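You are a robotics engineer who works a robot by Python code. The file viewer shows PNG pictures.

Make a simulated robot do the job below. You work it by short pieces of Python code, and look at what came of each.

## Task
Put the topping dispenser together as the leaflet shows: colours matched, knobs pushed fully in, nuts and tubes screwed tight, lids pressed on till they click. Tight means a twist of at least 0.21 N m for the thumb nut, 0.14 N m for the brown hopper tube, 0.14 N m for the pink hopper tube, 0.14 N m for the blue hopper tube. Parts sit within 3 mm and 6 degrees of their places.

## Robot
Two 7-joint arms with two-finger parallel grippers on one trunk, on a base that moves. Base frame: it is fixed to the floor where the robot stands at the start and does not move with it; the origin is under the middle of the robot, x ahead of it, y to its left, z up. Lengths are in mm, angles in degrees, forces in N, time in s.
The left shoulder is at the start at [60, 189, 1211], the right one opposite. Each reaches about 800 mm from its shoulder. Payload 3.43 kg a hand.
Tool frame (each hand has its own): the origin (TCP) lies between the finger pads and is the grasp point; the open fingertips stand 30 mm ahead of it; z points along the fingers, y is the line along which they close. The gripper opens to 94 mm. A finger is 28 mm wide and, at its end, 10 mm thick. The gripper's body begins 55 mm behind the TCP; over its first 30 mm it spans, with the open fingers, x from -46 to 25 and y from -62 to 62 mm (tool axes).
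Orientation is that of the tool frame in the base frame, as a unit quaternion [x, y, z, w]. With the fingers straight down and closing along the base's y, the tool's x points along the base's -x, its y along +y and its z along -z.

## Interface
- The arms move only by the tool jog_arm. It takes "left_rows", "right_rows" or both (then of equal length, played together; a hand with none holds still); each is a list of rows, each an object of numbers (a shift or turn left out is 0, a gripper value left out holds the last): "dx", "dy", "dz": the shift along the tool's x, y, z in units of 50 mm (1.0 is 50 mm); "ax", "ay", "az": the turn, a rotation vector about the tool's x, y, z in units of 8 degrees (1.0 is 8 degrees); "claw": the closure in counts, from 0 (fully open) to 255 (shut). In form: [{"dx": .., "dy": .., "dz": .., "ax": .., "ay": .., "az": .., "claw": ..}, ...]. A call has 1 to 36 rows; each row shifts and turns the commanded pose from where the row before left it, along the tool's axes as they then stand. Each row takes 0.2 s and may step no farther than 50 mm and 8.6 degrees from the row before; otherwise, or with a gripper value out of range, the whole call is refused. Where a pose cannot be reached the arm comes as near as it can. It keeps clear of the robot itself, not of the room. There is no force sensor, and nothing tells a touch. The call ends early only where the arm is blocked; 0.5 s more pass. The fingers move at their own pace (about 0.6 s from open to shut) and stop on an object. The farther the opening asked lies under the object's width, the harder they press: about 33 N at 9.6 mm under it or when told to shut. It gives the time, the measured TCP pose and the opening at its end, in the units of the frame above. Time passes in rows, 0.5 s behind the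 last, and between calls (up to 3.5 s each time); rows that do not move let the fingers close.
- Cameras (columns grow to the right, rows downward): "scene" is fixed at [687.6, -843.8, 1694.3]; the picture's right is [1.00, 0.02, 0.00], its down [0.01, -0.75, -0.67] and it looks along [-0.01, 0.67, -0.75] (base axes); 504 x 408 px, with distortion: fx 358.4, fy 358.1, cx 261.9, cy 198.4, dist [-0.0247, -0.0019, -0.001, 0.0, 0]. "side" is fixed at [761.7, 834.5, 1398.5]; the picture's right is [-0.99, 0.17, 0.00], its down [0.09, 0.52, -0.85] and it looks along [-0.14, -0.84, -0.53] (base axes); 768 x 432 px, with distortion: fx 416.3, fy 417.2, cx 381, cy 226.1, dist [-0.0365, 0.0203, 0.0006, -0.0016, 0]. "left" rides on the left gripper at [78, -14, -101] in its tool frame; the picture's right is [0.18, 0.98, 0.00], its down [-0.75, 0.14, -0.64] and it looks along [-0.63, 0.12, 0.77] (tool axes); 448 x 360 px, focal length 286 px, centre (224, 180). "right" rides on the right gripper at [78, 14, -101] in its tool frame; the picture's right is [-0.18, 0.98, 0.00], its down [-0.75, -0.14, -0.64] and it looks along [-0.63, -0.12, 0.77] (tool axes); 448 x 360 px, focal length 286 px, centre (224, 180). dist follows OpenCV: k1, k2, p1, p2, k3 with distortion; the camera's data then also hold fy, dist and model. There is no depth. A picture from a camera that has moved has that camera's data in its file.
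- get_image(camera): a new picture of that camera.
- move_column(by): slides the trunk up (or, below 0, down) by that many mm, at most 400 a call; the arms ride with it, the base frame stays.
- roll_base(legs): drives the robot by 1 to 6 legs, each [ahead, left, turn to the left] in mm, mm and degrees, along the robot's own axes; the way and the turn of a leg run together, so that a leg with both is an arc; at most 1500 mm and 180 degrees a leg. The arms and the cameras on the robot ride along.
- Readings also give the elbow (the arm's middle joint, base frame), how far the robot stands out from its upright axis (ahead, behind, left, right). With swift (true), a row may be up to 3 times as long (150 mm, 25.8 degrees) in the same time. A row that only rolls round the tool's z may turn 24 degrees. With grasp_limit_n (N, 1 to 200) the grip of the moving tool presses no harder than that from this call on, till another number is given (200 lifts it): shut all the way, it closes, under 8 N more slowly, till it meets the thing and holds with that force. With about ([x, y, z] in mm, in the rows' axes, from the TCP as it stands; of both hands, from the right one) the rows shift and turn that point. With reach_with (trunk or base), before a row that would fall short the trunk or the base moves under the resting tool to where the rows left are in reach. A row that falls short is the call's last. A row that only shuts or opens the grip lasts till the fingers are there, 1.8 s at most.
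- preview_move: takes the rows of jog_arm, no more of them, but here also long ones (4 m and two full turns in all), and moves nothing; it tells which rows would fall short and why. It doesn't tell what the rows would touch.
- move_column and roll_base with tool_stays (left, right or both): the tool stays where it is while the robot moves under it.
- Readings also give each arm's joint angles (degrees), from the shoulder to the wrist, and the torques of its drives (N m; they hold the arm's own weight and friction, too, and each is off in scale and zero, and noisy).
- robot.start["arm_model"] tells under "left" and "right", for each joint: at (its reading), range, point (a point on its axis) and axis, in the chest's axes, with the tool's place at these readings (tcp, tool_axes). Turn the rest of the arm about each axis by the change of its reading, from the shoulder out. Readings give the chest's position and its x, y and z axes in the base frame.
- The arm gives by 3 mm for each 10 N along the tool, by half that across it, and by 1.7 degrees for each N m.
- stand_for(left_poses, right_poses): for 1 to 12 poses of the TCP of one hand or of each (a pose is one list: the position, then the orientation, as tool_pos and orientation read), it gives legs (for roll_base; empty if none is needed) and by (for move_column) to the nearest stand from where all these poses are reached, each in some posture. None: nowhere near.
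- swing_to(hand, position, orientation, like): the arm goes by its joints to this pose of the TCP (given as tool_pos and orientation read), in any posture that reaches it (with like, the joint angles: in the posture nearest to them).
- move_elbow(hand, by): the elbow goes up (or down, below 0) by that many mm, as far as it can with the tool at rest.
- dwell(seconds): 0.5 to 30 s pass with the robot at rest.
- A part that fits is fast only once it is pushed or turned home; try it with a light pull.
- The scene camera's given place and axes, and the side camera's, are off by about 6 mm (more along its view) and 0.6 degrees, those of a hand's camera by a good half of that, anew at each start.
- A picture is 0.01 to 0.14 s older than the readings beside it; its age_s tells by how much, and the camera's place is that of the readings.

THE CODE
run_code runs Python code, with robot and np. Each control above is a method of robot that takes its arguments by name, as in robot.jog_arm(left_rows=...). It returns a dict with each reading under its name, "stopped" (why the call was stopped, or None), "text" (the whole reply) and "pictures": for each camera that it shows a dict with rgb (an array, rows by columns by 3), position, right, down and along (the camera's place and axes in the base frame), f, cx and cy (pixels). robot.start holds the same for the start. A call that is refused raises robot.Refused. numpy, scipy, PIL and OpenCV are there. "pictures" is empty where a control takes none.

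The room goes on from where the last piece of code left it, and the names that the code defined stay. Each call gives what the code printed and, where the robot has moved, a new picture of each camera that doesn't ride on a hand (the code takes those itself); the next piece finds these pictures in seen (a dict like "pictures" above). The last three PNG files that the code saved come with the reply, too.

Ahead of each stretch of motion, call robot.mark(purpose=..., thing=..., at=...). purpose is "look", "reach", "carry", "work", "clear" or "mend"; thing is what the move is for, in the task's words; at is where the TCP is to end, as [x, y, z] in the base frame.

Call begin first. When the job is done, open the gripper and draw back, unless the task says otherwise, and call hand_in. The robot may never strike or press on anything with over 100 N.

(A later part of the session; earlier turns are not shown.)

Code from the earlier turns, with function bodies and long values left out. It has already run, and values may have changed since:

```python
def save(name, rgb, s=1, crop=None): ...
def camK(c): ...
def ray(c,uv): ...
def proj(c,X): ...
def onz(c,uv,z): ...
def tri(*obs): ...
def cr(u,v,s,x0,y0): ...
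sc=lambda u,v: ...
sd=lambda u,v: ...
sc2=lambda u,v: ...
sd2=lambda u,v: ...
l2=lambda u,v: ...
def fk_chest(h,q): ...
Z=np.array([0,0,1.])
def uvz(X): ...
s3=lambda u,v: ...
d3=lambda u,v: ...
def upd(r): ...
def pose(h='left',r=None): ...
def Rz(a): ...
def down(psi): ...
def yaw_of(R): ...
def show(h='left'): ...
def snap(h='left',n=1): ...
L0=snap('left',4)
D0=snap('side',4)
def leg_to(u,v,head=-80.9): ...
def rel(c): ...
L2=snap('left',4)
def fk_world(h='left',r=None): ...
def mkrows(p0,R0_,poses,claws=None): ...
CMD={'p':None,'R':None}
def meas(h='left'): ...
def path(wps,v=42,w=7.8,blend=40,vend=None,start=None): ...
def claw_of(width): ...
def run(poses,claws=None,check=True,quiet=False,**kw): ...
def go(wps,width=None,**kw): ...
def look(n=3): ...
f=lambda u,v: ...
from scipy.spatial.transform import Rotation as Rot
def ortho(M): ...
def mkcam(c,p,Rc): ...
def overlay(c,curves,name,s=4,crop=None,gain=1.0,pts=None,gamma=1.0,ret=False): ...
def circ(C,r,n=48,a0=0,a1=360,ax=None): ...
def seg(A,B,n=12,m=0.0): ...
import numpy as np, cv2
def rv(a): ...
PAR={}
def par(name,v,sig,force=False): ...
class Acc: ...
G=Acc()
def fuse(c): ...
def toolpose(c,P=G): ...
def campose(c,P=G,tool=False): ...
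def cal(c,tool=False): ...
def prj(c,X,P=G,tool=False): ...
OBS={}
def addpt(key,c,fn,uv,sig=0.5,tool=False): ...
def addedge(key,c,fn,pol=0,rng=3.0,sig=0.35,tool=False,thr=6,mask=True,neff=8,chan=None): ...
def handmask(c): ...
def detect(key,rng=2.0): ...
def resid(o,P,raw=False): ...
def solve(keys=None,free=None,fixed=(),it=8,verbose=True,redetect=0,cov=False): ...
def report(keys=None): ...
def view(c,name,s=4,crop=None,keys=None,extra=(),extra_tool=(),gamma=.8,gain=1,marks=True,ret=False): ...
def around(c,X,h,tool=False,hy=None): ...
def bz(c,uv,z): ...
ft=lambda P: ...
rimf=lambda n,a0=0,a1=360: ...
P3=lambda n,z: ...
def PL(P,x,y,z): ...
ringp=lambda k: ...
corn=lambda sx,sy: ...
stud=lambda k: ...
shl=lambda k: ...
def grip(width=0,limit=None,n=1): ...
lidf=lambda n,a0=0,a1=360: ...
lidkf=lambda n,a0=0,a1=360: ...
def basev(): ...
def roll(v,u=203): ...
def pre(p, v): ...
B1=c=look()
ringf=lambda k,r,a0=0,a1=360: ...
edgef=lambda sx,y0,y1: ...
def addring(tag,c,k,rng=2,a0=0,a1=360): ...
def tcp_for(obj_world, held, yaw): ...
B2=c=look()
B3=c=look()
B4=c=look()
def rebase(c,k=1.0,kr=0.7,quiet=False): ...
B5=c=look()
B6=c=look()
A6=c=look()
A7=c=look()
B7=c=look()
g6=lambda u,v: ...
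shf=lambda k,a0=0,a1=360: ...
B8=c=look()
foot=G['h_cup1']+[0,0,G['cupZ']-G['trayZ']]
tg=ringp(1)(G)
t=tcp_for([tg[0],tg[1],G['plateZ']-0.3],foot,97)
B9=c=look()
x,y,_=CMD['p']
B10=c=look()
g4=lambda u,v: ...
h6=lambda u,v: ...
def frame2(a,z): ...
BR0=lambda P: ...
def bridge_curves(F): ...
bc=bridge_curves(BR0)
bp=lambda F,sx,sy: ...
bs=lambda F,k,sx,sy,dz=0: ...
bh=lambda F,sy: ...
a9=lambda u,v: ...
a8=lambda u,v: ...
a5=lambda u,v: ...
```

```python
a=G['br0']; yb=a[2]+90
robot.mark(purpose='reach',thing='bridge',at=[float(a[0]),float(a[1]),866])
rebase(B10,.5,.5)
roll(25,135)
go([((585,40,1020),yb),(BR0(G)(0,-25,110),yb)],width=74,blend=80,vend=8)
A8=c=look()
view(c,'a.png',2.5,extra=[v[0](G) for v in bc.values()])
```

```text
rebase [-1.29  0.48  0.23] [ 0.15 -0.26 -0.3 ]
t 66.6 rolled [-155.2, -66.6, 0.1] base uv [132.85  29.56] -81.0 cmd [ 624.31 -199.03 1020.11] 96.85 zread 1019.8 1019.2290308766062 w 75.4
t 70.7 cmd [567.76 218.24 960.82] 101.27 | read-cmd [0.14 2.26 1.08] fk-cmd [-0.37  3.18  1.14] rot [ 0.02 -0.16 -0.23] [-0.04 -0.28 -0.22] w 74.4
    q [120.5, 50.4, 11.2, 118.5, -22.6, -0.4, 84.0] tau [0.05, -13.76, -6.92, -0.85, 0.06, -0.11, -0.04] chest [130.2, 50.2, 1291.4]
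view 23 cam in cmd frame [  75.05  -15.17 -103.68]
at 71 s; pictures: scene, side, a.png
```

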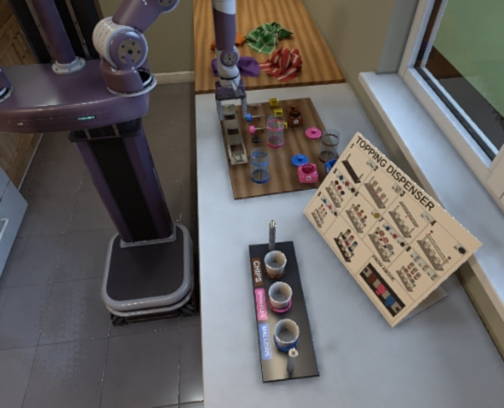

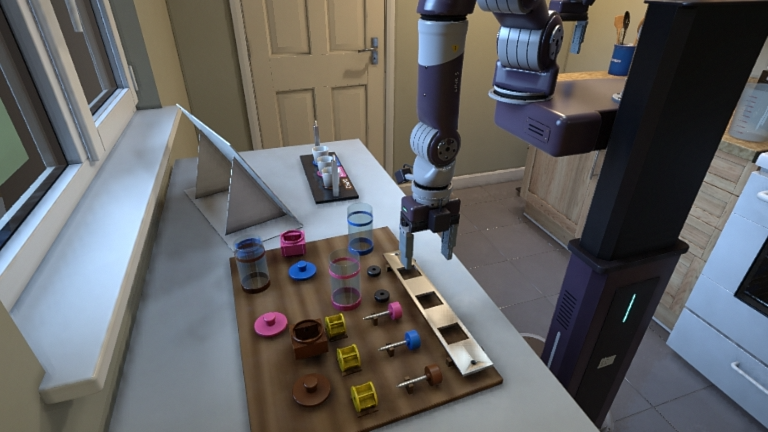

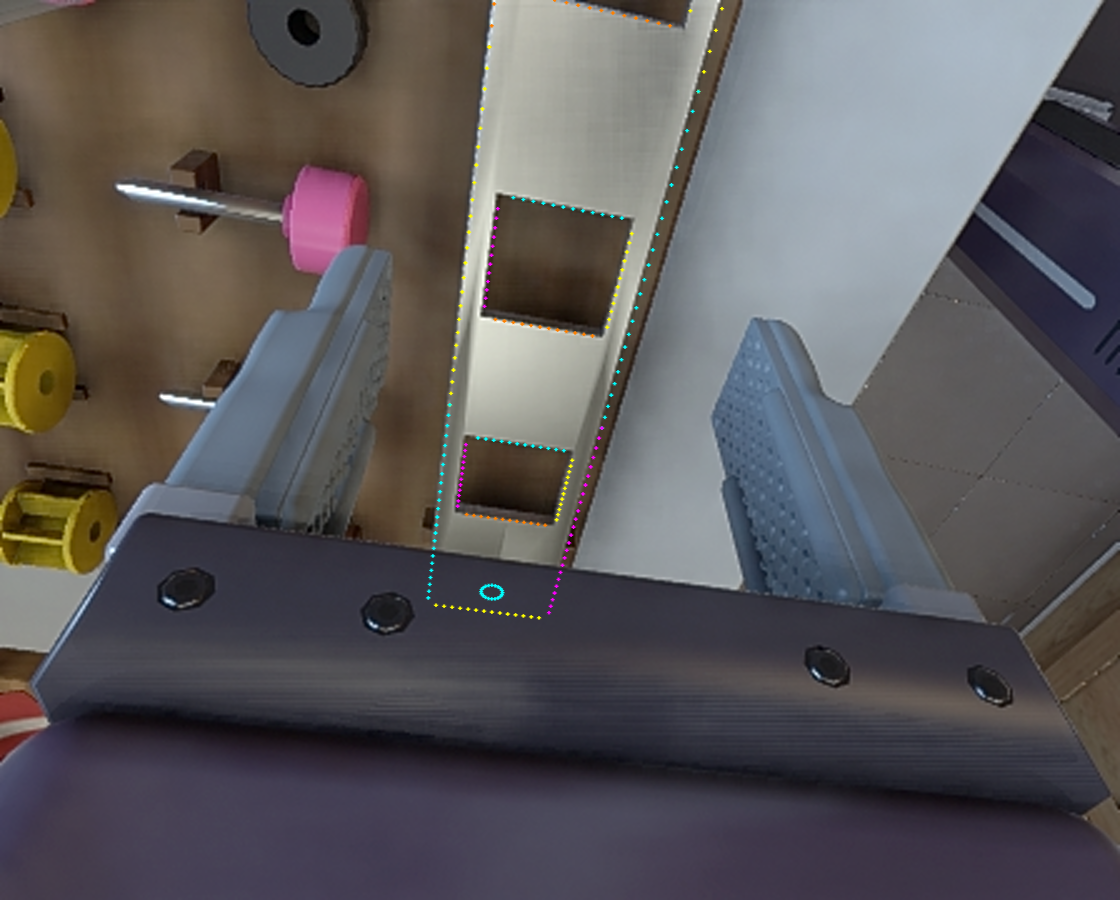

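```python
for k in bc:
    if k.startswith('sq') or k.startswith('side'): addedge('br_A8'+k,A8,bc[k][0],pol=bc[k][1],rng=1.5,neff=3)
solve(redetect=1,verbose=['he','br','pitch','postY','v23']); report(['br_A8'])
rebase(A8,.6,.3)
yb=G['br0'][2]+90; t=BR0(G)(0,0,15)
go([(t+[0,0,50],yb),(t,yb)],blend=20,v=35,vend=7)
grip(0,200)
A9=c=look()
view(c,'a.png',2.5,extra=[v[0](G) for v in bc.values()])
```

```text
br0 [563.32, 242.71, 11.24] +- [0.33, 0.34, 0.08]
brD [179.8, 28.8] +- [0.27, 0.08]
brS [21.21, 21.24] +- [0.08, 0.08]
brT [5.36] +- [0.35]
brZ [850.89] +- [0.65]
he [1.64, -2.21, -2.35, 0.03, 0.05, -0.32] +- [0.31, 0.19, 0.52, 0.05, 0.07, 0.06]
pitch [95.01] +- [0.14]
postY [165.01] +- [0.27]
v23 [-0.43, 0.16, 0.0, 0.0, 0.02, 0.02] +- [0.33, 0.32, 0.37, 0.07, 0.07, 0.06]
br_A8side-1_0 n=4 mean -0.15 rms 0.16
br_A8side-1_1 n=24 mean -0.12 rms 0.16
br_A8side-1_2 n=16 mean 0.10 rms 0.13
br_A8side+1_0 n=2 mean 0.03 rms 0.04
br_A8side+1_1 n=24 mean -0.11 rms 0.22
br_A8side+1_2 n=16 mean 0.17 rms 0.23
br_A8sq-1_0 n=0 mean 0.00 rms 0.00
br_A8sq-1_1 n=7 mean -0.05 rms 0.34
br_A8sq-1_2 n=1 mean 0.50 rms 0.50
br_A8sq-1_3 n=0 mean 0.00 rms 0.00
br_A8sq+0_0 n=12 mean -0.04 rms 0.11
br_A8sq+0_1 n=12 mean 0.12 rms 0.13
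br_A8sq+0_2 n=12 mean 0.23 rms 0.26
br_A8sq+0_3 n=12 mean -0.01 rms 0.06
br_A8sq+1_0 n=12 mean -0.02 rms 0.11
br_A8sq+1_1 n=12 mean 0.04 rms 0.11
br_A8sq+1_2 n=12 mean -0.30 rms 0.38
br_A8sq+1_3 n=12 mean 0.11 rms 0.14
rebase [0.13 3.   1.56] [-0.02 -0.18 -0.23]
t 72.3 cmd [563.32 242.71 865.89] 101.24 | read-cmd [-2.42 -0.21  0.71] fk-cmd [-1.32  0.48  0.53] rot [-0.07 -0.09 -0.21] [-0.14 -0.23 -0.19] w 74.4
    q [124.1, 56.4, 34.4, 89.6, -19.4, -0.6, 77.2] tau [0.21, -14.61, -7.27, -1.03, 0.15, -0.16, -0.08] chest [130.3, 50.5, 1291.4]
t 73.2 cmd [563.32 242.71 865.89] 101.24 | read-cmd [-0.02 -0.51 -0.49] fk-cmd [-0.48  0.39  0.57] rot [-0.07 -0.09  0.04] [-0.2  -0.15  0.  ] w 57.6
    q [124.0, 57.1, 33.1, 90.3, -19.3, -0.6, 77.4] tau [0.41, -13.8, -7.78, -0.36, 0.08, -0.11, 0.01] chest [130.3, 50.4, 1291.4]
view 24 cam in cmd frame [  76.45  -15.79 -102.21]
at 73 s; pictures: scene, side, a.png
```

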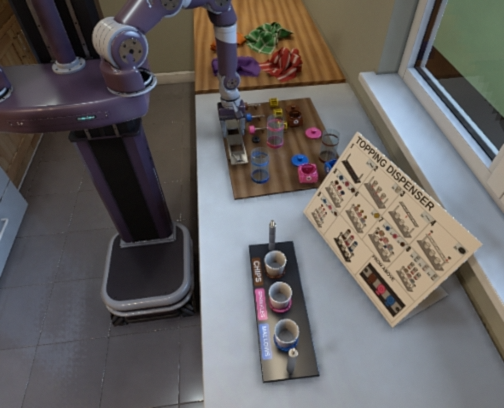

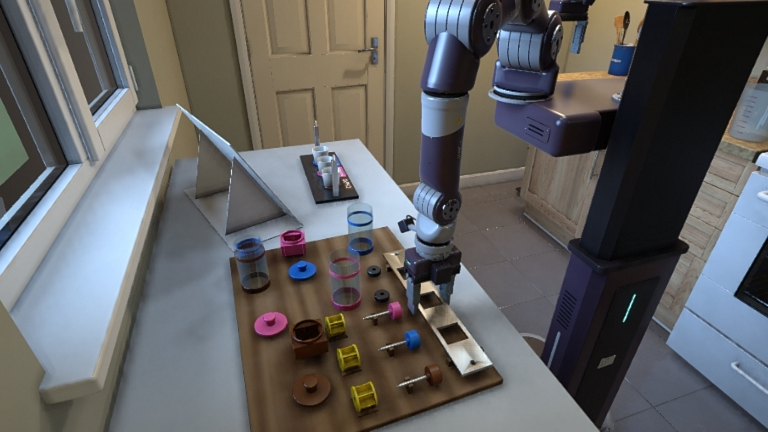

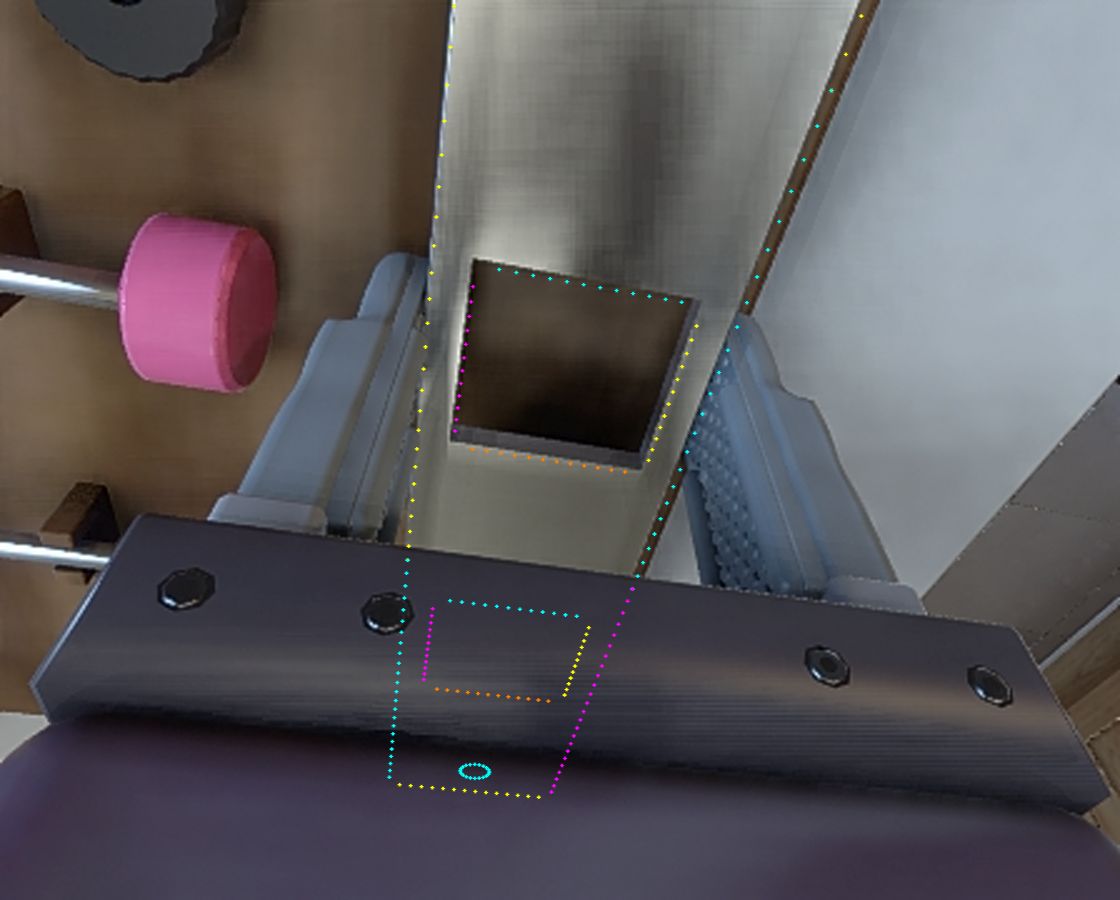

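```python
pc=PL(G,0,0,1015); yp=G['plate'][2]+90
robot.mark(purpose='carry',thing='bridge',at=[float(pc[0]),float(pc[1]),963])
x,y,_=CMD['p']
q=pre(pc,-115); print(q)
go([((x,y,1000),yb),((615,-10,1015),(yb+yp)/2),(q,yp)],blend=50,v=38,vend=8)
roll(-115)
B11=c=look()
view(c,'a.png',2.5)
```

```text
[ 633.87 -304.56 1015.  ]
t 78.5 cmd [ 633.87 -304.56 1015.  ] 96.86 | read-cmd [ 0.53 -0.34 -2.9 ] fk-cmd [ 0.09  0.25 -1.07] rot [0.49 0.03 0.03] [0.3  0.05 0.03] w 57.6
    q [34.3, 60.8, -8.2, 98.2, -0.4, 29.4, 143.8] tau [0.22, -18.58, -9.64, -3.33, 0.08, -0.11, -0.05] chest [130.7, 47.9, 1292.0]
t 80.6 rolled [144.6, 70.4, 0.1] base uv [ 207.86 -117.96] -80.7 cmd [ 726.02 -436.38 1015.  ] 97.04 zread 1012.9 1014.4610356922678 w 57.6
view 25 cam in cmd frame [  77.71  -16.37 -100.  ]
at 81 s; pictures: scene, side, a.png
```

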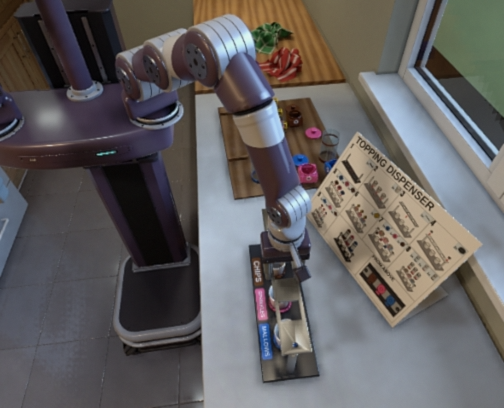

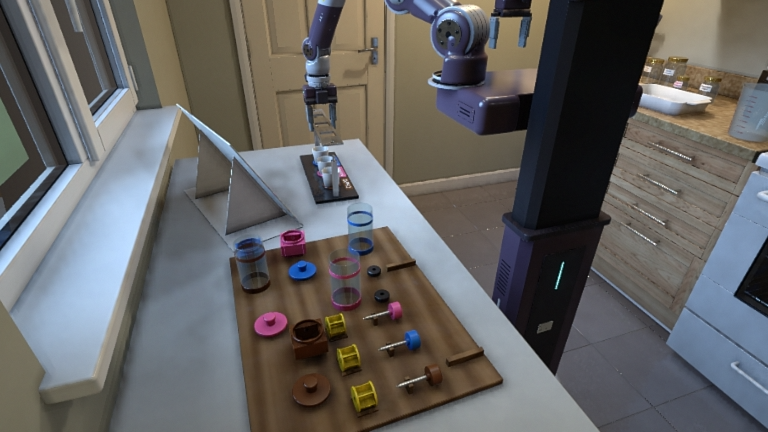

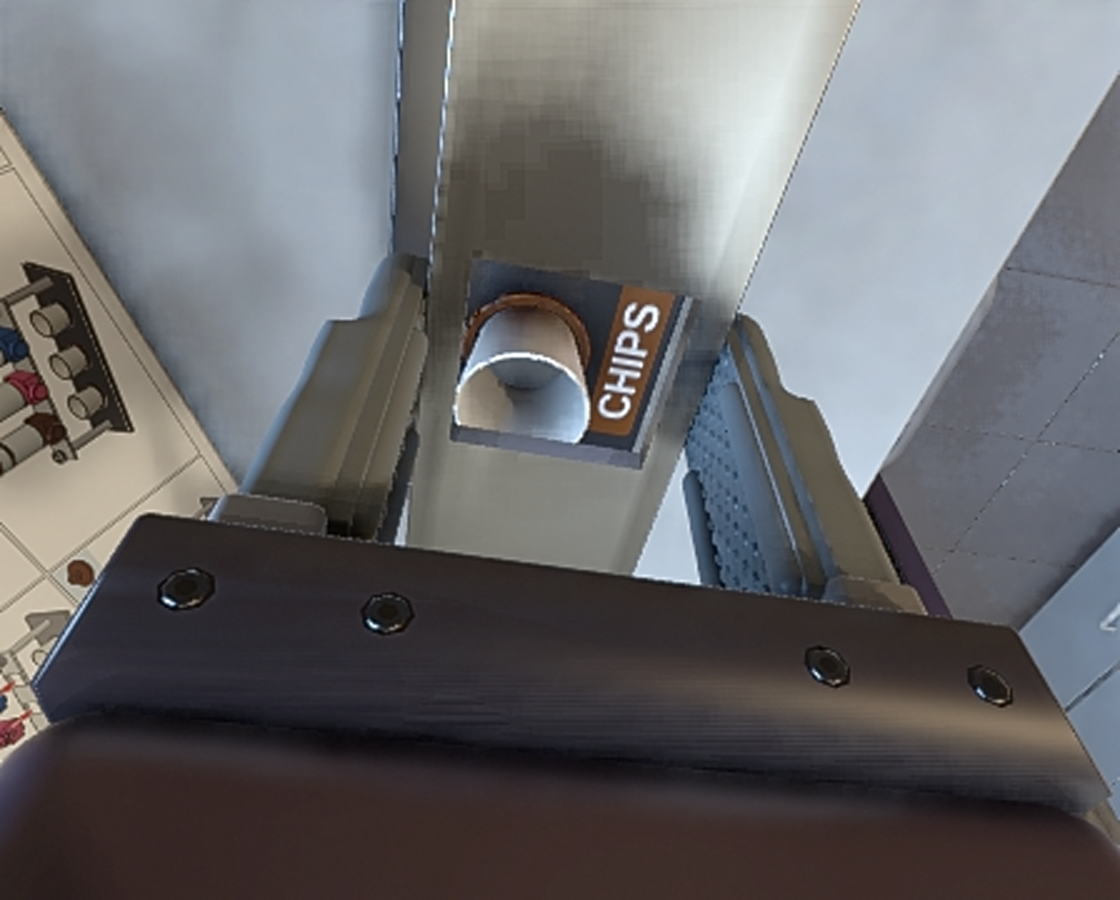

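```python
def held(name,M):
    M=np.array(M,float)
    def F(P):
        h=P[name]; R=rv(h[3:])@M
        return lambda x,y,dz=0:h[:3]+R@np.array([x,y,dz],float)
    return F
par('h_br',[0,0,15,0,0,0],[3,.3,1.5,.4,.4,.3])
HB=held('h_br',[[0,-1,0],[-1,0,0],[0,0,-1]])
hc=bridge_curves(HB)
PAR['h_br']['v'][0]=0.8
for k in hc:
    if k.startswith('sq+0'): addedge('hbr_A9'+k,A9,hc[k][0],pol=hc[k][1],rng=2.5,neff=4,tool=True)
sidef=lambda F,sx,y0,y1:(lambda P:seg(F(P)(sx*P['brD'][1],y0 if sx>0 else y1),F(P)(sx*P['brD'][1],y1 if sx>0 else y0),24))
for sx in(-1,1):
    addedge('hbr_A9side%d'%sx,A9,sidef(HB,sx,-62,-12),pol=1,rng=2,neff=5,tool=True)
    addedge('hbr_A9sideb%d'%sx,A9,sidef(HB,sx,25,60),pol=1,rng=2,neff=3,tool=True,mask=False)
solve(['hbr'],free=['h_br'],redetect=2); report(['hbr'])
view(A9,'a.png',4.5,(140,0,370,240))
view(B11,'b.png',4.5,(140,0,370,240),extra_tool=[o['fn'](G) for k,o in OBS.items() if k.startswith('hbr_A9')],extra=[circ([*G['cupC'],G['plateZ']+52],G['cupR']),ringf(1,'ringRo')(G),edgef(1,-100,100)(G),edgef(-1,60,150)(G)])
```

```text
h_br [1.07, -0.01, 16.08, 0.13, -0.58, 0.15] +- [0.13, 0.05, 0.18, 0.33, 0.17, 0.07]
hbr_A9sq+0_0 n=12 mean 0.06 rms 0.11
hbr_A9sq+0_1 n=12 mean 0.07 rms 0.11
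hbr_A9sq+0_2 n=12 mean 0.47 rms 0.49
hbr_A9sq+0_3 n=10 mean 0.05 rms 0.08
hbr_A9side-1 n=19 mean -0.16 rms 0.20
hbr_A9sideb-1 n=21 mean -0.11 rms 0.13
hbr_A9side1 n=17 mean -0.05 rms 0.21
hbr_A9sideb1 n=21 mean -0.15 rms 0.62
at 81 s; pictures: a.png, b.png
```

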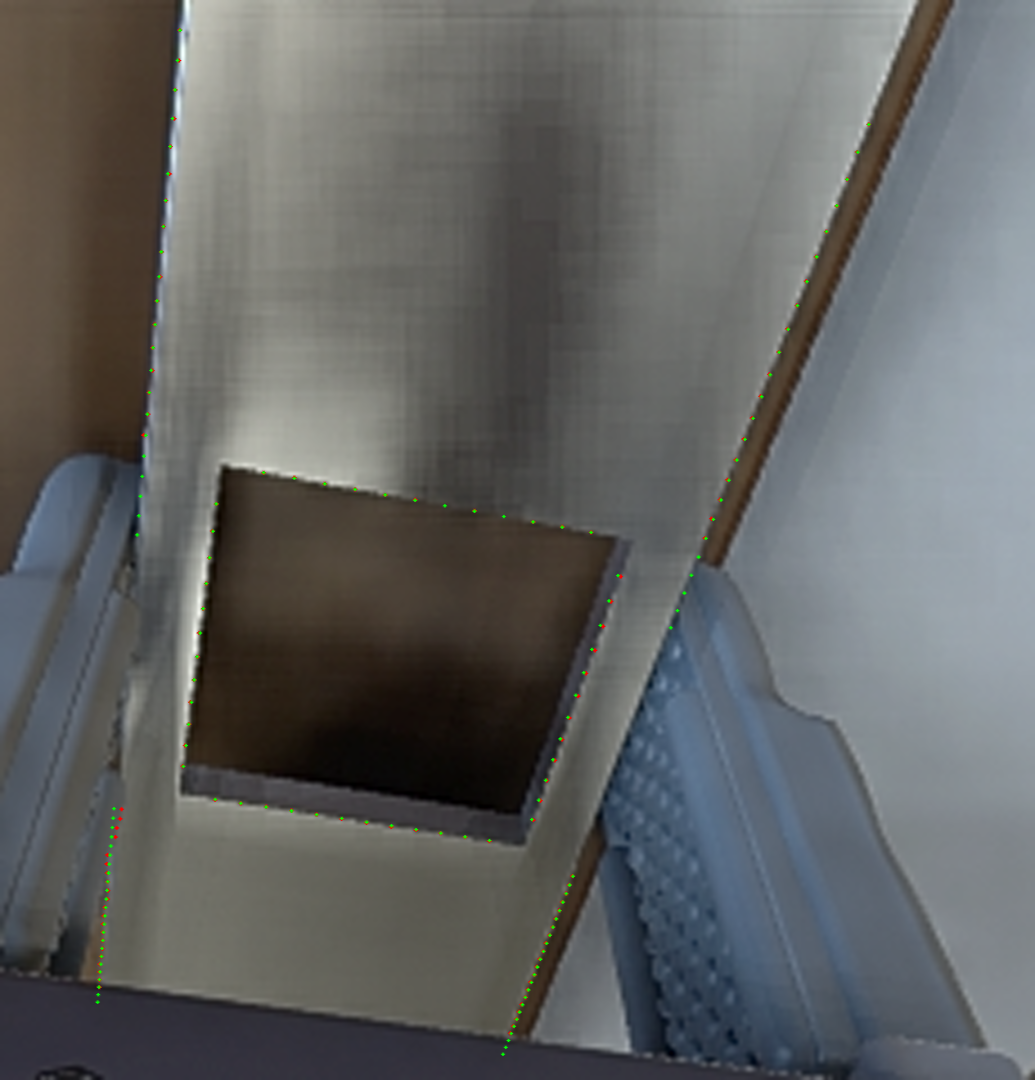

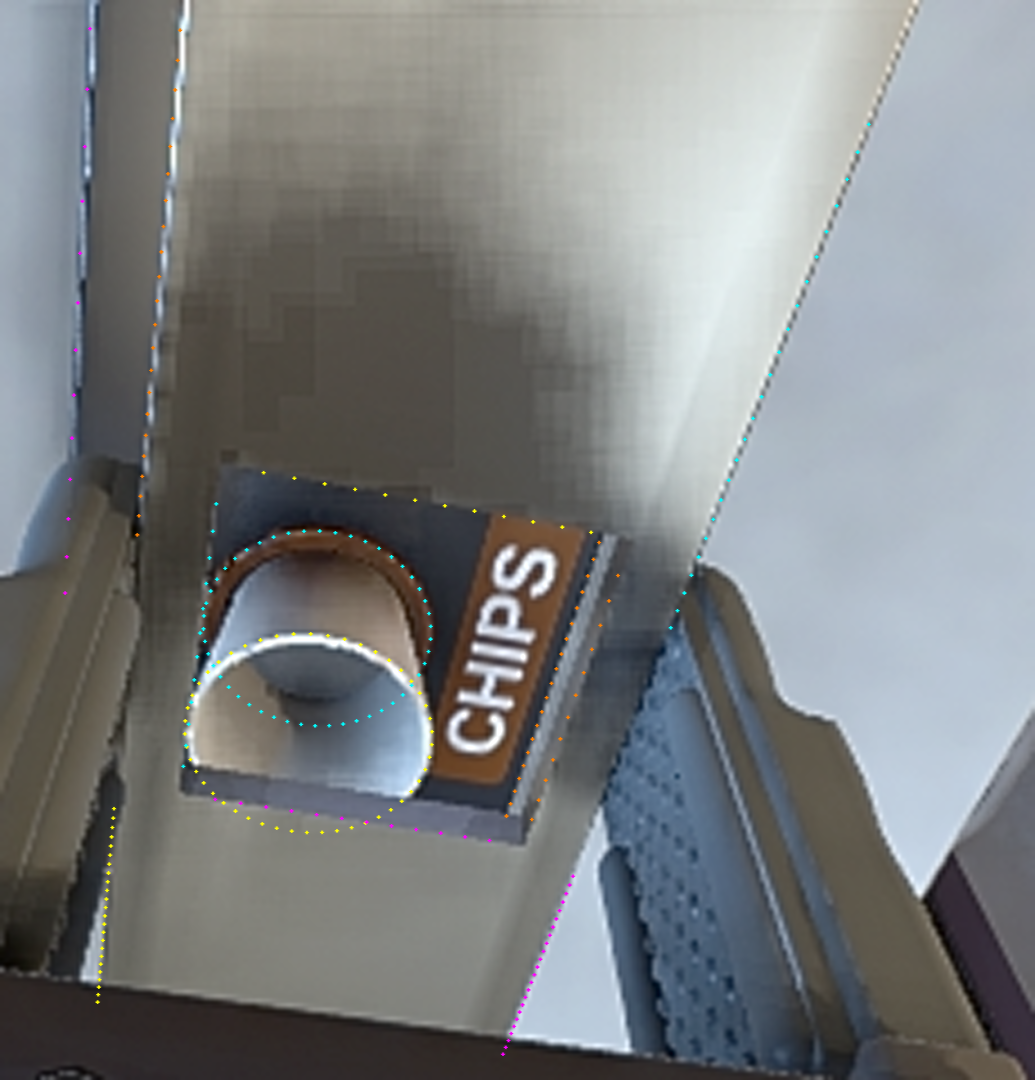

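```python
Rp=Rz(-G['plate'][2]); toPL=lambda X:Rp@(np.array(X)-PL(G,0,0,0))
for c,uvs in ((B10,[g4(700,34),g4(797,55),g4(690,409),g4(605,397)]),(B6,[g4(105,60),g4(292,92)])):
    print([toPL(bz(c,uv,G['plateZ']))[:2] for uv in uvs])
```

```text
[array([-36.67,  53.24]), array([-59.23,  53.05]), array([-60.47, 138.61]), array([-36.98, 139.68])]
[array([-60.21,  41.46]), array([-37.  ,  42.38])]
at 81 s; pictures: none, as the robot has not moved
```

```python
par('lab',[-60,-37,42.5],1.5)
def label_curves(k):
    y=lambda P:k*P['pitch']; z=lambda P:P['plateZ']
    return {'in':lambda P:seg(PL(P,P['lab'][1],y(P)-38,z(P)),PL(P,P['lab'][1],y(P)+38,z(P)),24),
            'out':lambda P:seg(PL(P,P['lab'][0],y(P)+38,z(P)),PL(P,P['lab'][0],y(P)-38,z(P)),24),
            'p':lambda P:seg(PL(P,-40,y(P)+P['lab'][2],z(P)),PL(P,-57,y(P)+P['lab'][2],z(P)),8),
            'm':lambda P:seg(PL(P,-57,y(P)-P['lab'][2],z(P)),PL(P,-40,y(P)-P['lab'][2],z(P)),8)}
LCH={-1:[-1,0,1.],0:[1,-1,0.],1:[1,0,-1.]}
def addlabel(tag,c,k,which=('in','out','p','m'),rng=2.0):
    for n,fn in label_curves(k).items():
        if n in which: addedge('lab%s_%d%s'%(tag,k,n),c,fn,pol=1,rng=rng,chan=LCH[k],neff=4 if n in('in','out') else 2,thr=7)
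for tag,c,ks in (('B1',B1,[-1]),('B2',B2,[-1]),('B3',B3,[-1]),('B4',B4,[-1,0]),('B5',B5,[0]),('B6',B6,[0]),('B8',B8,[1,0]),('B9',B9,[1,0]),('B10',B10,[1]),('L2',L2,[-1,0,1])):
    for k in ks: addlabel(tag,c,k,rng=2.5 if tag!='L2' else 1.5)
addlabel('B11',B11,1,('in','out','p'))
addedge('cupC_B11',B11,lambda P:circ([*P['cupC'],P['plateZ']+P['cupZ']-P['trayZ']],P['cupR'],40,170,380),pol=1,rng=2)
def heldR(P,name,c,M): return toolpose(c,P)[1]@rv(P[name][3:])@np.array(M,float)
MB=[[0,-1,0],[-1,0,0],[0,0,-1]]
OBS['con_brtilt']=dict(kind='con',fn=lambda P:np.degrees(heldR(P,'h_br',A9,MB)[:2,2]),sig=.05)
OBS['con_brz']=dict(kind='con',fn=lambda P:(lambda p,R:(p+R@P['h_br'][:3])[2]-P['brZ'])(*toolpose(A9,P)),sig=.1)
OBS['con_bryaw']=dict(kind='con',fn=lambda P:P['h_br'][5],sig=.08)
solve(redetect=2,verbose=['he','plate','post','stud','sh','lab','h_','br','ring','cup','tray','fing']); report(['lab','con','hbr','fing'])
```

```text
br0 [563.07, 242.58, 11.25] +- [0.31, 0.32, 0.07]
brD [179.94, 28.72] +- [0.26, 0.07]
brS [21.28, 21.3] +- [0.06, 0.06]
brT [5.42] +- [0.35]
brZ [851.01] +- [0.57]
cup1 [719.81, 114.2] +- [0.26, 0.27]
cup2 [801.47, 195.61] +- [0.3, 0.29]
cup3 [877.38, 331.4] +- [0.44, 0.39]
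cupB [737.15, -531.07] +- [0.3, 0.39]
cupC [714.73, -342.33] +- [0.23, 0.32]
cupR [28.02] +- [0.06]
cupZ [880.8] +- [0.54]
fing [13.76, 47.59, 30.25] +- [0.15, 0.17, 0.37]
h_br [1.38, -0.04, 15.53, -0.04, -0.17, 0.03] +- [0.25, 0.1, 0.53, 0.08, 0.08, 0.06]
h_cup1 [0.76, 0.08, 6.14] +- [0.28, 0.14, 0.55]
h_cup2 [2.18, 0.11, 6.39] +- [0.28, 0.14, 0.55]
h_cup3 [-0.1, 0.01, 4.86] +- [0.28, 0.14, 0.56]
he [1.79, -2.31, -2.92, 0.01, 0.11, -0.35] +- [0.26, 0.17, 0.47, 0.05, 0.06, 0.05]
lab [-60.22, -36.46, 42.68] +- [0.13, 0.09, 0.09]
plate [726.07, -436.28, 6.86] +- [0.17, 0.17, 0.06]
plateD [184.02, 64.35] +- [0.34, 0.25]
plateZ [832.11] +- [0.59]
postY [165.03] +- [0.26]
ringRi [24.16] +- [0.06]
ringRo [29.02] +- [0.06]
ringZ [836.8] +- [0.59]
shZ [942.74] +- [0.74]
studZ [961.17] +- [0.7]
trayFL [876.04, 508.77] +- [0.87, 1.02]
trayNL [486.71, 429.12] +- [0.94, 1.02]
trayNR [587.35, -75.48] +- [1.16, 1.36]
trayZ [829.7] +- [0.71]
fing [-0.2, 0.0, -0.3, -0.2, -0.8, 0.2, -0.3, 0.7]
con_cup3 0.09
con_cup3B 0.0
con_cup2 0.02
con_cup1 -0.03
hbr_A9sq+0_0 n=12 mean -0.07 rms 0.13
hbr_A9sq+0_1 n=12 mean 0.09 rms 0.12
hbr_A9sq+0_2 n=12 mean 0.25 rms 0.28
hbr_A9sq+0_3 n=10 mean 0.06 rms 0.09
hbr_A9side-1 n=19 mean -0.20 rms 0.22
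hbr_A9sideb-1 n=21 mean -0.06 rms 0.08
hbr_A9side1 n=17 mean -0.08 rms 0.25
hbr_A9sideb1 n=21 mean 0.16 rms 0.64
labB1_-1in n=19 mean 0.05 rms 0.11
labB1_-1out n=18 mean 0.08 rms 0.18
labB1_-1p n=0 mean 0.00 rms 0.00
labB1_-1m n=8 mean 0.09 rms 0.13
labB2_-1in n=14 mean -0.02 rms 0.08
labB2_-1out n=19 mean -0.01 rms 0.19
labB2_-1p n=8 mean -0.32 rms 0.35
labB2_-1m n=0 mean 0.00 rms 0.00
labB3_-1in n=11 mean -0.09 rms 0.13
labB3_-1out n=19 mean -0.07 rms 0.17
labB3_-1p n=8 mean 0.02 rms 0.16
labB3_-1m n=0 mean 0.00 rms 0.00
labB4_-1in n=24 mean 0.03 rms 0.05
labB4_-1out n=16 mean 0.12 rms 0.12
labB4_-1p n=8 mean -0.02 rms 0.11
labB4_-1m n=1 mean -0.07 rms 0.07
labB4_0in n=11 mean 0.19 rms 0.19
labB4_0out n=8 mean 0.08 rms 0.09
labB4_0p n=0 mean 0.00 rms 0.00
labB4_0m n=8 mean 0.36 rms 0.37
labB5_0in n=15 mean 0.12 rms 0.15
labB5_0out n=20 mean 0.08 rms 0.15
labB5_0p n=6 mean -0.16 rms 0.16
labB5_0m n=0 mean 0.00 rms 0.00
labB6_0in n=12 mean 0.04 rms 0.12
labB6_0out n=19 mean 0.08 rms 0.19
labB6_0p n=8 mean -0.04 rms 0.12
labB6_0m n=0 mean 0.00 rms 0.00
labB8_1in n=14 mean -0.10 rms 0.11
labB8_1out n=12 mean -0.07 rms 0.08
labB8_1p n=0 mean 0.00 rms 0.00
labB8_1m n=0 mean 0.00 rms 0.00
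labB8_0in n=3 mean -0.15 rms 0.15
labB8_0out n=4 mean -0.10 rms 0.11
labB8_0p n=8 mean -0.03 rms 0.17
labB8_0m n=0 mean 0.00 rms 0.00
labB9_1in n=10 mean -0.03 rms 0.07
labB9_1out n=14 mean -0.09 rms 0.10
labB9_1p n=0 mean 0.00 rms 0.00
labB9_1m n=0 mean 0.00 rms 0.00
labB9_0in n=3 mean -0.18 rms 0.18
labB9_0out n=5 mean -0.08 rms 0.08
labB9_0p n=8 mean 0.05 rms 0.14
labB9_0m n=0 mean 0.00 rms 0.00
labB10_1in n=23 mean 0.23 rms 0.60
labB10_1out n=24 mean -0.07 rms 0.09
labB10_1p n=8 mean -0.02 rms 0.12
labB10_1m n=8 mean 0.00 rms 0.16
labL2_-1in n=24 mean 0.21 rms 0.22
labL2_-1out n=24 mean 0.32 rms 0.32
labL2_-1p n=8 mean 0.38 rms 0.41
labL2_-1m n=8 mean 0.31 rms 0.33
labL2_0in n=24 mean 0.21 rms 0.23
labL2_0out n=24 mean 0.32 rms 0.32
labL2_0p n=8 mean 0.21 rms 0.24
labL2_0m n=8 mean 0.70 rms 0.73
labL2_1in n=24 mean 0.32 rms 0.35
labL2_1out n=24 mean 0.15 rms 0.26
labL2_1p n=8 mean -0.13 rms 0.14
labL2_1m n=8 mean 0.05 rms 0.08
labB11_1in n=24 mean 0.12 rms 0.33
labB11_1out n=24 mean 0.03 rms 0.06
labB11_1p n=8 mean 0.17 rms 0.19
con_brtilt [-0.   -0.01]
con_brz -0.02
con_bryaw 0.03
at 81 s; pictures: none, as the robot has not moved
```

```python
FAM={'lab':'b_lab','ring':'b_ring','cup':'b_cup','hcup':'b_cup','br_':'b_br','hbr':'b_br'}
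for b in set(FAM.values()): par(b,0.1,0.3)
def famof(key):
    for p,b in FAM.items():
        if key.startswith(p): return b
def resid(o,P,raw=False):
    if o['kind']=='con': return np.atleast_1d(o['fn'](P))/o['sig']
    uv=prj(o['c'],o['fn'](P),P,o['tool'])
    if o['kind']=='pt':
        r=(uv-o['m']).ravel(); return r if raw else r/o['sig']
    r=((uv-o['m'])*o['n']).sum(1)[o['ok']]
    if o.get('bias'): r=r-o['pol']*P[o['bias']]
    return r if raw else r/o['sig']
def addedge(key,c,fn,pol=0,rng=3.0,sig=0.3,tool=False,thr=6,mask=True,neff=8,chan=None,bias=None):
    if bias: par(bias,0.1,0.3)
    OBS[key]=dict(kind='edge',c=c,fn=fn,pol=pol,sig=sig,tool=tool,thr=thr,mask=mask,neff=neff,chan=chan,bias=bias or famof(key)); detect(key,rng)
for k,o in OBS.items():
    if o['kind']=='edge': o['bias']=famof(k); o['sig']=.3
VB=['he','plate','post','stud','sh','lab','h_br','br','ring','cupZ','cupR','trayZ','fing','b_','intr']
solve(verbose=VB)
print('--- free intr')
sv={k:v['v'].copy() for k,v in PAR.items()}
PAR['intr']['sig'][:]=[.01,.02]; solve(verbose=VB)
for k in sv: PAR[k]['v']=sv[k]
PAR['intr']['sig'][:]=1e-4
```

```text
b_br [0.14] +- [0.07]
b_cup [0.16] +- [0.14]
b_lab [0.33] +- [0.06]
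b_ring [0.04] +- [0.06]
br0 [563.11, 242.55, 11.26] +- [0.31, 0.31, 0.07]
brD [179.87, 28.63] +- [0.26, 0.07]
brS [21.37, 21.4] +- [0.08, 0.08]
brT [5.49] +- [0.36]
brZ [851.04] +- [0.56]
cupR [27.87] +- [0.14]
cupZ [880.9] +- [0.54]
fing [13.75, 47.57, 30.26] +- [0.15, 0.17, 0.37]
h_br [1.35, -0.04, 15.56, -0.04, -0.17, 0.02] +- [0.24, 0.1, 0.52, 0.08, 0.08, 0.06]
he [1.77, -2.32, -2.82, 0.01, 0.1, -0.36] +- [0.25, 0.16, 0.46, 0.04, 0.06, 0.05]
intr [-0.0, -0.0] +- [0.0001, 0.0001]
lab [-59.9, -36.64, 42.37] +- [0.14, 0.09, 0.1]
plate [726.06, -436.24, 6.84] +- [0.17, 0.17, 0.05]
plateD [183.96, 64.33] +- [0.34, 0.25]
plateZ [832.3] +- [0.57]
postY [164.97] +- [0.26]
ringRi [24.17] +- [0.07]
ringRo [28.97] +- [0.07]
ringZ [836.99] +- [0.58]
shZ [942.9] +- [0.73]
studZ [961.31] +- [0.7]
trayZ [829.89] +- [0.69]
--- free intr
b_br [0.14] +- [0.07]
b_cup [0.18] +- [0.15]
b_lab [0.33] +- [0.06]
b_ring [0.04] +- [0.06]
br0 [563.08, 242.56, 11.27] +- [0.32, 0.32, 0.07]
brD [179.92, 28.63] +- [0.28, 0.07]
brS [21.36, 21.4] +- [0.08, 0.08]
brT [5.48] +- [0.36]
brZ [851.06] +- [0.57]
cupR [27.85] +- [0.14]
cupZ [880.9] +- [0.54]
fing [13.74, 47.53, 30.25] +- [0.15, 0.17, 0.37]
h_br [1.29, -0.03, 15.64, -0.04, -0.17, 0.02] +- [0.27, 0.1, 0.54, 0.08, 0.08, 0.06]
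he [1.69, -2.29, -2.64, 0.01, 0.08, -0.36] +- [0.34, 0.17, 0.54, 0.04, 0.06, 0.05]
intr [-0.0002, -0.0031] +- [0.0017, 0.0022]
lab [-59.89, -36.63, 42.39] +- [0.14, 0.1, 0.1]
plate [726.06, -436.25, 6.84] +- [0.17, 0.17, 0.05]
plateD [183.98, 64.34] +- [0.34, 0.26]
plateZ [832.34] +- [0.58]
postY [164.99] +- [0.28]
ringRi [24.16] +- [0.07]
ringRo [28.96] +- [0.07]
ringZ [837.09] +- [0.59]
shZ [942.92] +- [0.73]
studZ [961.31] +- [0.7]
trayZ [829.94] +- [0.7]
at 81 s; pictures: none, as the robot has not moved
```

```python
def br_err(c):
    p,R=toolpose(c); F=HB(G)
    for sy in(1,-1): print('hole',sy,'underside - stud top (plate axes)',Rz(-G['plate'][2])@(p+R@F(0,sy*G['postY'],-G['brT'])-stud(sy)(G)))
def goal_from_held(name,M,pw,Rw):
    h=G[name]; Rh=rv(h[3:])@np.array(M,float); R=Rw@Rh.T; return np.array(pw)-R@h[:3],R
def move_to(p,R,n=None,v=15,via=None,**kw):
    """straight move of the commanded pose to (p,R), eased"""
    p0,R0_=CMD['p'].copy(),CMD['R'].copy()
    pts=[p0]+([] if via is None else [np.array(x,float) for x in via])+[np.array(p,float)]
    s=np.r_[0,np.cumsum([np.linalg.norm(b-a)+1e-9 for a,b in zip(pts,pts[1:])])]
    dr=Rot.from_matrix(R@R0_.T).as_rotvec(degrees=True)
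    n=n or max(2,int(np.ceil(max(s[-1]/v,np.linalg.norm(dr)/6)*1.5)))
    t=np.arange(1,n+1)/n; t=t*t*(3-2*t) if n>2 else t
    ps=[(np.array([np.interp(u*s[-1],s,[q[j] for q in pts]) for j in range(3)]),rv(dr*min(1,u*1.5))@R0_) for u in t]
    CMD['yaw']+=dr[2]
    return run(ps,**kw)
br_err(B11)
rebase(B11,1,1)
t,Rt=goal_from_held('h_br',MB,PL(G,0,0,G['studZ']+G['brT']+6),Rz(G['plate'][2]))
move_to(t,Rt)
B12=c=look()
def brview(tag,c):
    addlabel(tag,c,1,('in','out'))
    addedge('cupC_'+tag,c,lambda P:circ([*P['cupC'],P['plateZ']+P['cupZ']-P['trayZ']],P['cupR'],30,200,340),pol=1,rng=2.5)
    addedge('ring'+tag,c,ringf(1,'ringRi',240,330),pol=-1,rng=2)
view(c,'a.png',4.5,(140,0,370,240),extra_tool=[o['fn'](G) for k,o in OBS.items() if k.startswith('hbr_A9')],extra=[circ([*G['cupC'],G['plateZ']+G['cupZ']-G['trayZ']],G['cupR']),ringf(1,'ringRi')(G),edgef(1,-100,100)(G)]+[fn(G) for fn in label_curves(1).values()])
br_err(c)
```

```text
hole 1 underside - stud top (plate axes) [ 0.97 -1.34 32.08]
hole -1 underside - stud top (plate axes) [ 1.46 -1.34 30.51]
rebase [ 1.19  0.24 -1.35] [ 0.11 -0.04 -0.1 ]
t 81.5 cmd [ 725.84 -434.86  988.35] 96.86 | read-cmd [-0.14 -1.24 -1.15] fk-cmd [-0.3   0.68 -0.32] rot [-0.09  0.12  0.11] [-0.12  0.13  0.21] w 57.6
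    q [34.5, 63.5, -6.8, 97.1, 0.5, 26.0, 142.9] tau [0.09, -18.75, -9.67, -2.95, 0.15, -0.15, -0.08] chest [223.3, -84.3, 1291.6]
view 26 cam in cmd frame [  76.46  -17.45 -100.22]
hole 1 underside - stud top (plate axes) [0.7  0.21 4.9 ]
hole -1 underside - stud top (plate axes) [1.41 0.21 5.17]
at 82 s; pictures: scene, side, a.png
```

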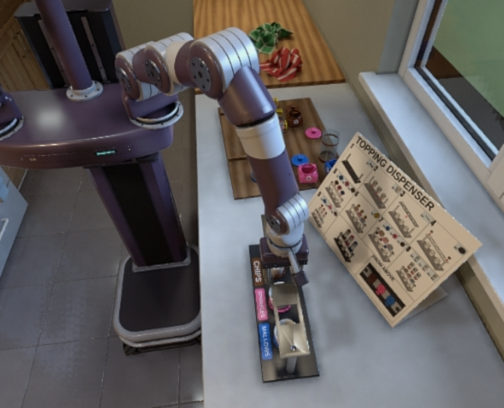

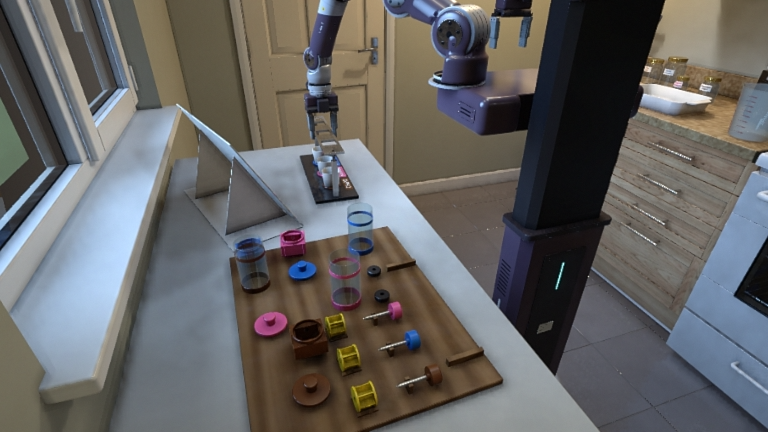

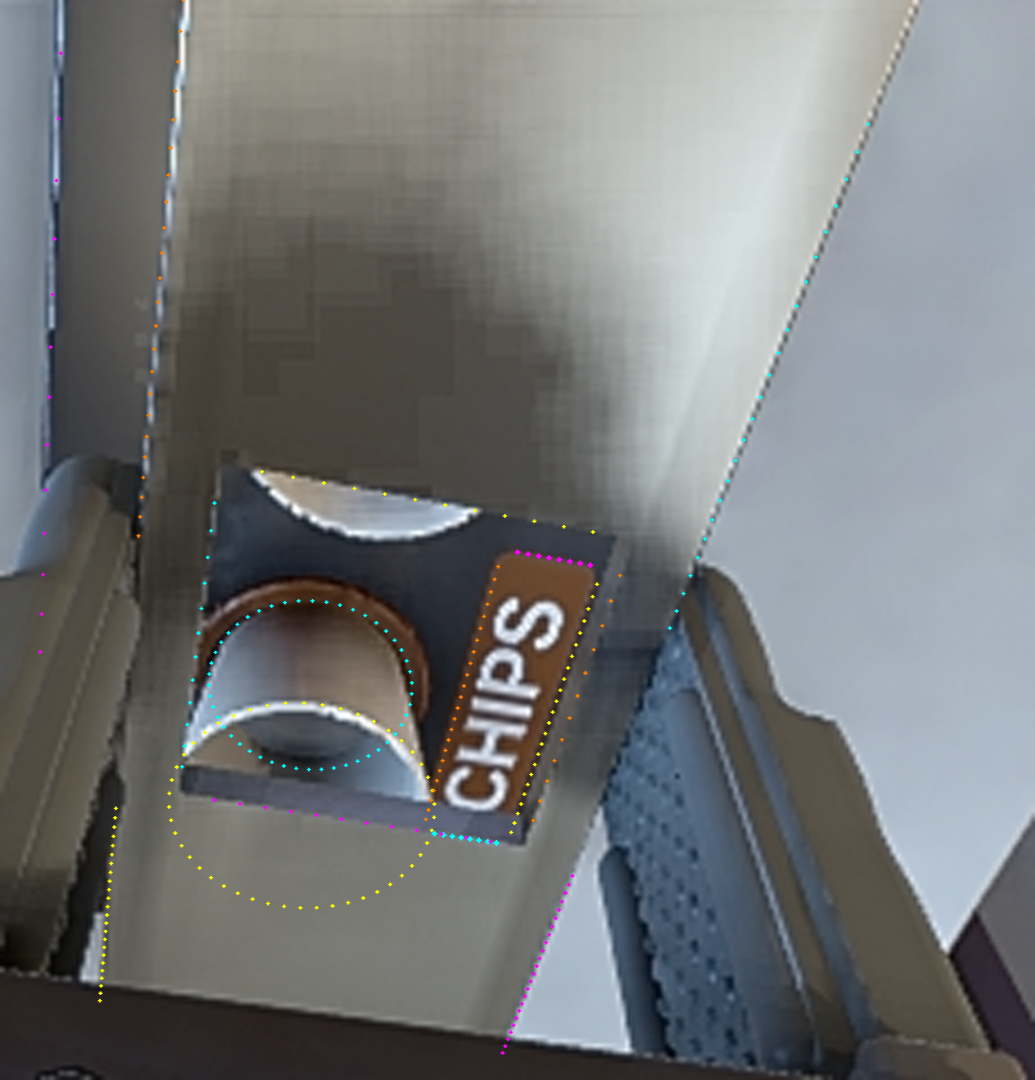

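```python
par('plateE',64.6,1)
pedge=lambda y0,y1:(lambda P:seg(PL(P,P['plateE'],y0,P['plateZ']-.5),PL(P,P['plateE'],y1,P['plateZ']-.5),40))
addlabel('B12',B12,1,('in','m'))
addedge('cupC_B12',B12,lambda P:circ([*P['cupC'],P['plateZ']+P['cupZ']-P['trayZ']],P['cupR'],30,215,335),pol=1,rng=2)
for tag,c_,y0,y1 in (('B12',B12,-50,45),('B11',B11,-45,70),('B8',B8,30,100),('B9',B9,30,100),('B10',B10,55,175),('B1',B1,-175,-55),('B4',B4,-175,10),('B5',B5,-25,55),('B6',B6,-25,55),('B2',B2,-115,-45),('B7',B7,150,180)):
    addedge('pe'+tag,c_,pedge(y0,y1),pol=-1,rng=1.5,neff=4,sig=.4)
solve(redetect=1,verbose=['he','plate','v26','v25','h_br']); report(['pe','labB12','cupC'])
br_err(B11); br_err(B12)
S1=snap('scene',4); p,R=toolpose(B12); F=HB(G)
W=lambda X:(np.array(X)@R.T+p)
view(S1,'a.png',14,(265,310,325,385),extra=[W(circ(F(0,-165),5,16)),W([F(29,-180),F(-29,-180)]),circ(stud(-1)(G),3.5,12)],marks=False)
```

```text
h_br [1.33, -0.02, 15.59, -0.04, -0.16, 0.03] +- [0.24, 0.1, 0.51, 0.08, 0.08, 0.06]
he [1.71, -2.32, -2.78, -0.0, 0.11, -0.35] +- [0.25, 0.16, 0.46, 0.04, 0.06, 0.05]
plate [726.16, -436.18, 6.84] +- [0.16, 0.16, 0.05]
plateD [183.88, 64.29] +- [0.33, 0.25]
plateE [63.45] +- [0.13]
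plateZ [832.48] +- [0.55]
v25 [0.22, -0.11, 0.08, -0.0, -0.0, -0.0] +- [0.27, 0.34, 0.38, 0.06, 0.06, 0.06]
v26 [-0.51, -0.18, 0.05, -0.01, 0.02, 0.03] +- [0.26, 0.33, 0.39, 0.07, 0.06, 0.06]
cupC_B10 n=47 mean -0.06 rms 0.17
cupC_B11 n=38 mean -0.03 rms 0.33
labB12_1in n=22 mean 0.11 rms 0.33
labB12_1m n=8 mean -0.18 rms 0.22
cupC_B12 n=30 mean 0.12 rms 0.34
peB12 n=33 mean 0.12 rms 0.49
peB11 n=29 mean 0.08 rms 0.52
peB8 n=28 mean -0.00 rms 0.65
peB9 n=17 mean 0.22 rms 0.52
peB10 n=28 mean -0.03 rms 0.54
peB1 n=39 mean 0.11 rms 0.47
peB4 n=40 mean 0.18 rms 0.43
peB5 n=37 mean -0.01 rms 0.38
peB6 n=32 mean 0.10 rms 0.47
peB2 n=38 mean 0.27 rms 0.68
peB7 n=14 mean -0.04 rms 0.29
hole 1 underside - stud top (plate axes) [ 0.99 -1.39 32.05]
hole -1 underside - stud top (plate axes) [ 1.42 -1.38 30.45]
hole 1 underside - stud top (plate axes) [-0.03  0.06  4.85]
hole -1 underside - stud top (plate axes) [0.8  0.06 5.19]
at 82 s; pictures: a.png
```

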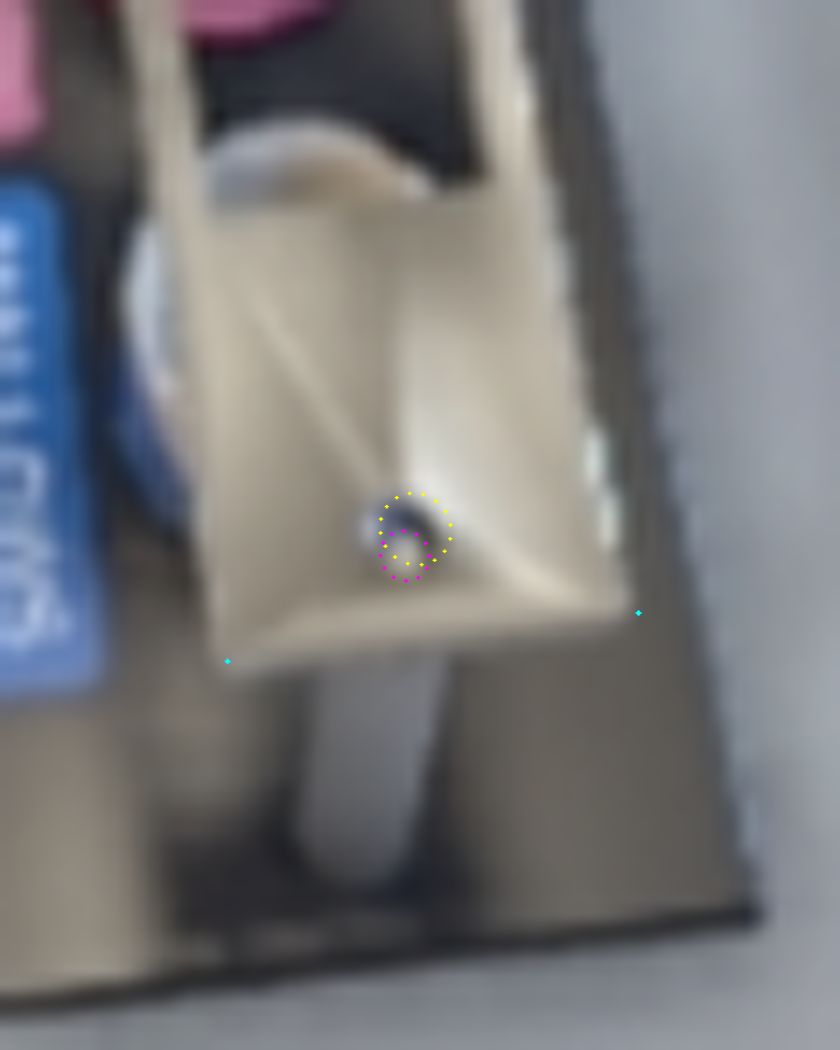

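```python
robot.mark(purpose='carry',thing='bridge',at=[726,-435,963])
move_to(CMD['p']+[-0.15,0,-11],CMD['R'],v=5)
B13=c=look(); br_err(c)
view(c,'a.png',4.5,(140,0,370,240),extra_tool=[o['fn'](G) for k,o in OBS.items() if k.startswith('hbr_A9')])
S1=snap('scene',4)
view(S1,'b.png',14,(265,310,325,385),marks=False)
```

```text
t 82.6 cmd [ 725.69 -434.86  977.35] 96.86 | read-cmd [-0.79 -0.14 -2.25] fk-cmd [-0.77  0.17  0.66] rot [-0.09  0.12  0.11] [-0.19  0.05  0.11] w 57.6
    q [34.4, 64.8, -6.4, 96.3, 0.5, 25.0, 142.9] tau [0.56, -17.86, -9.66, -3.36, 0.04, -0.02, -0.08] chest [223.2, -84.3, 1291.6]
view 28 cam in cmd frame [  76.32  -16.31 -100.32]
hole 1 underside - stud top (plate axes) [-0.19  0.6  -6.51]
hole -1 underside - stud top (plate axes) [ 0.29  0.6  -6.01]
at 83 s; pictures: scene, side, a.png, b.png
```

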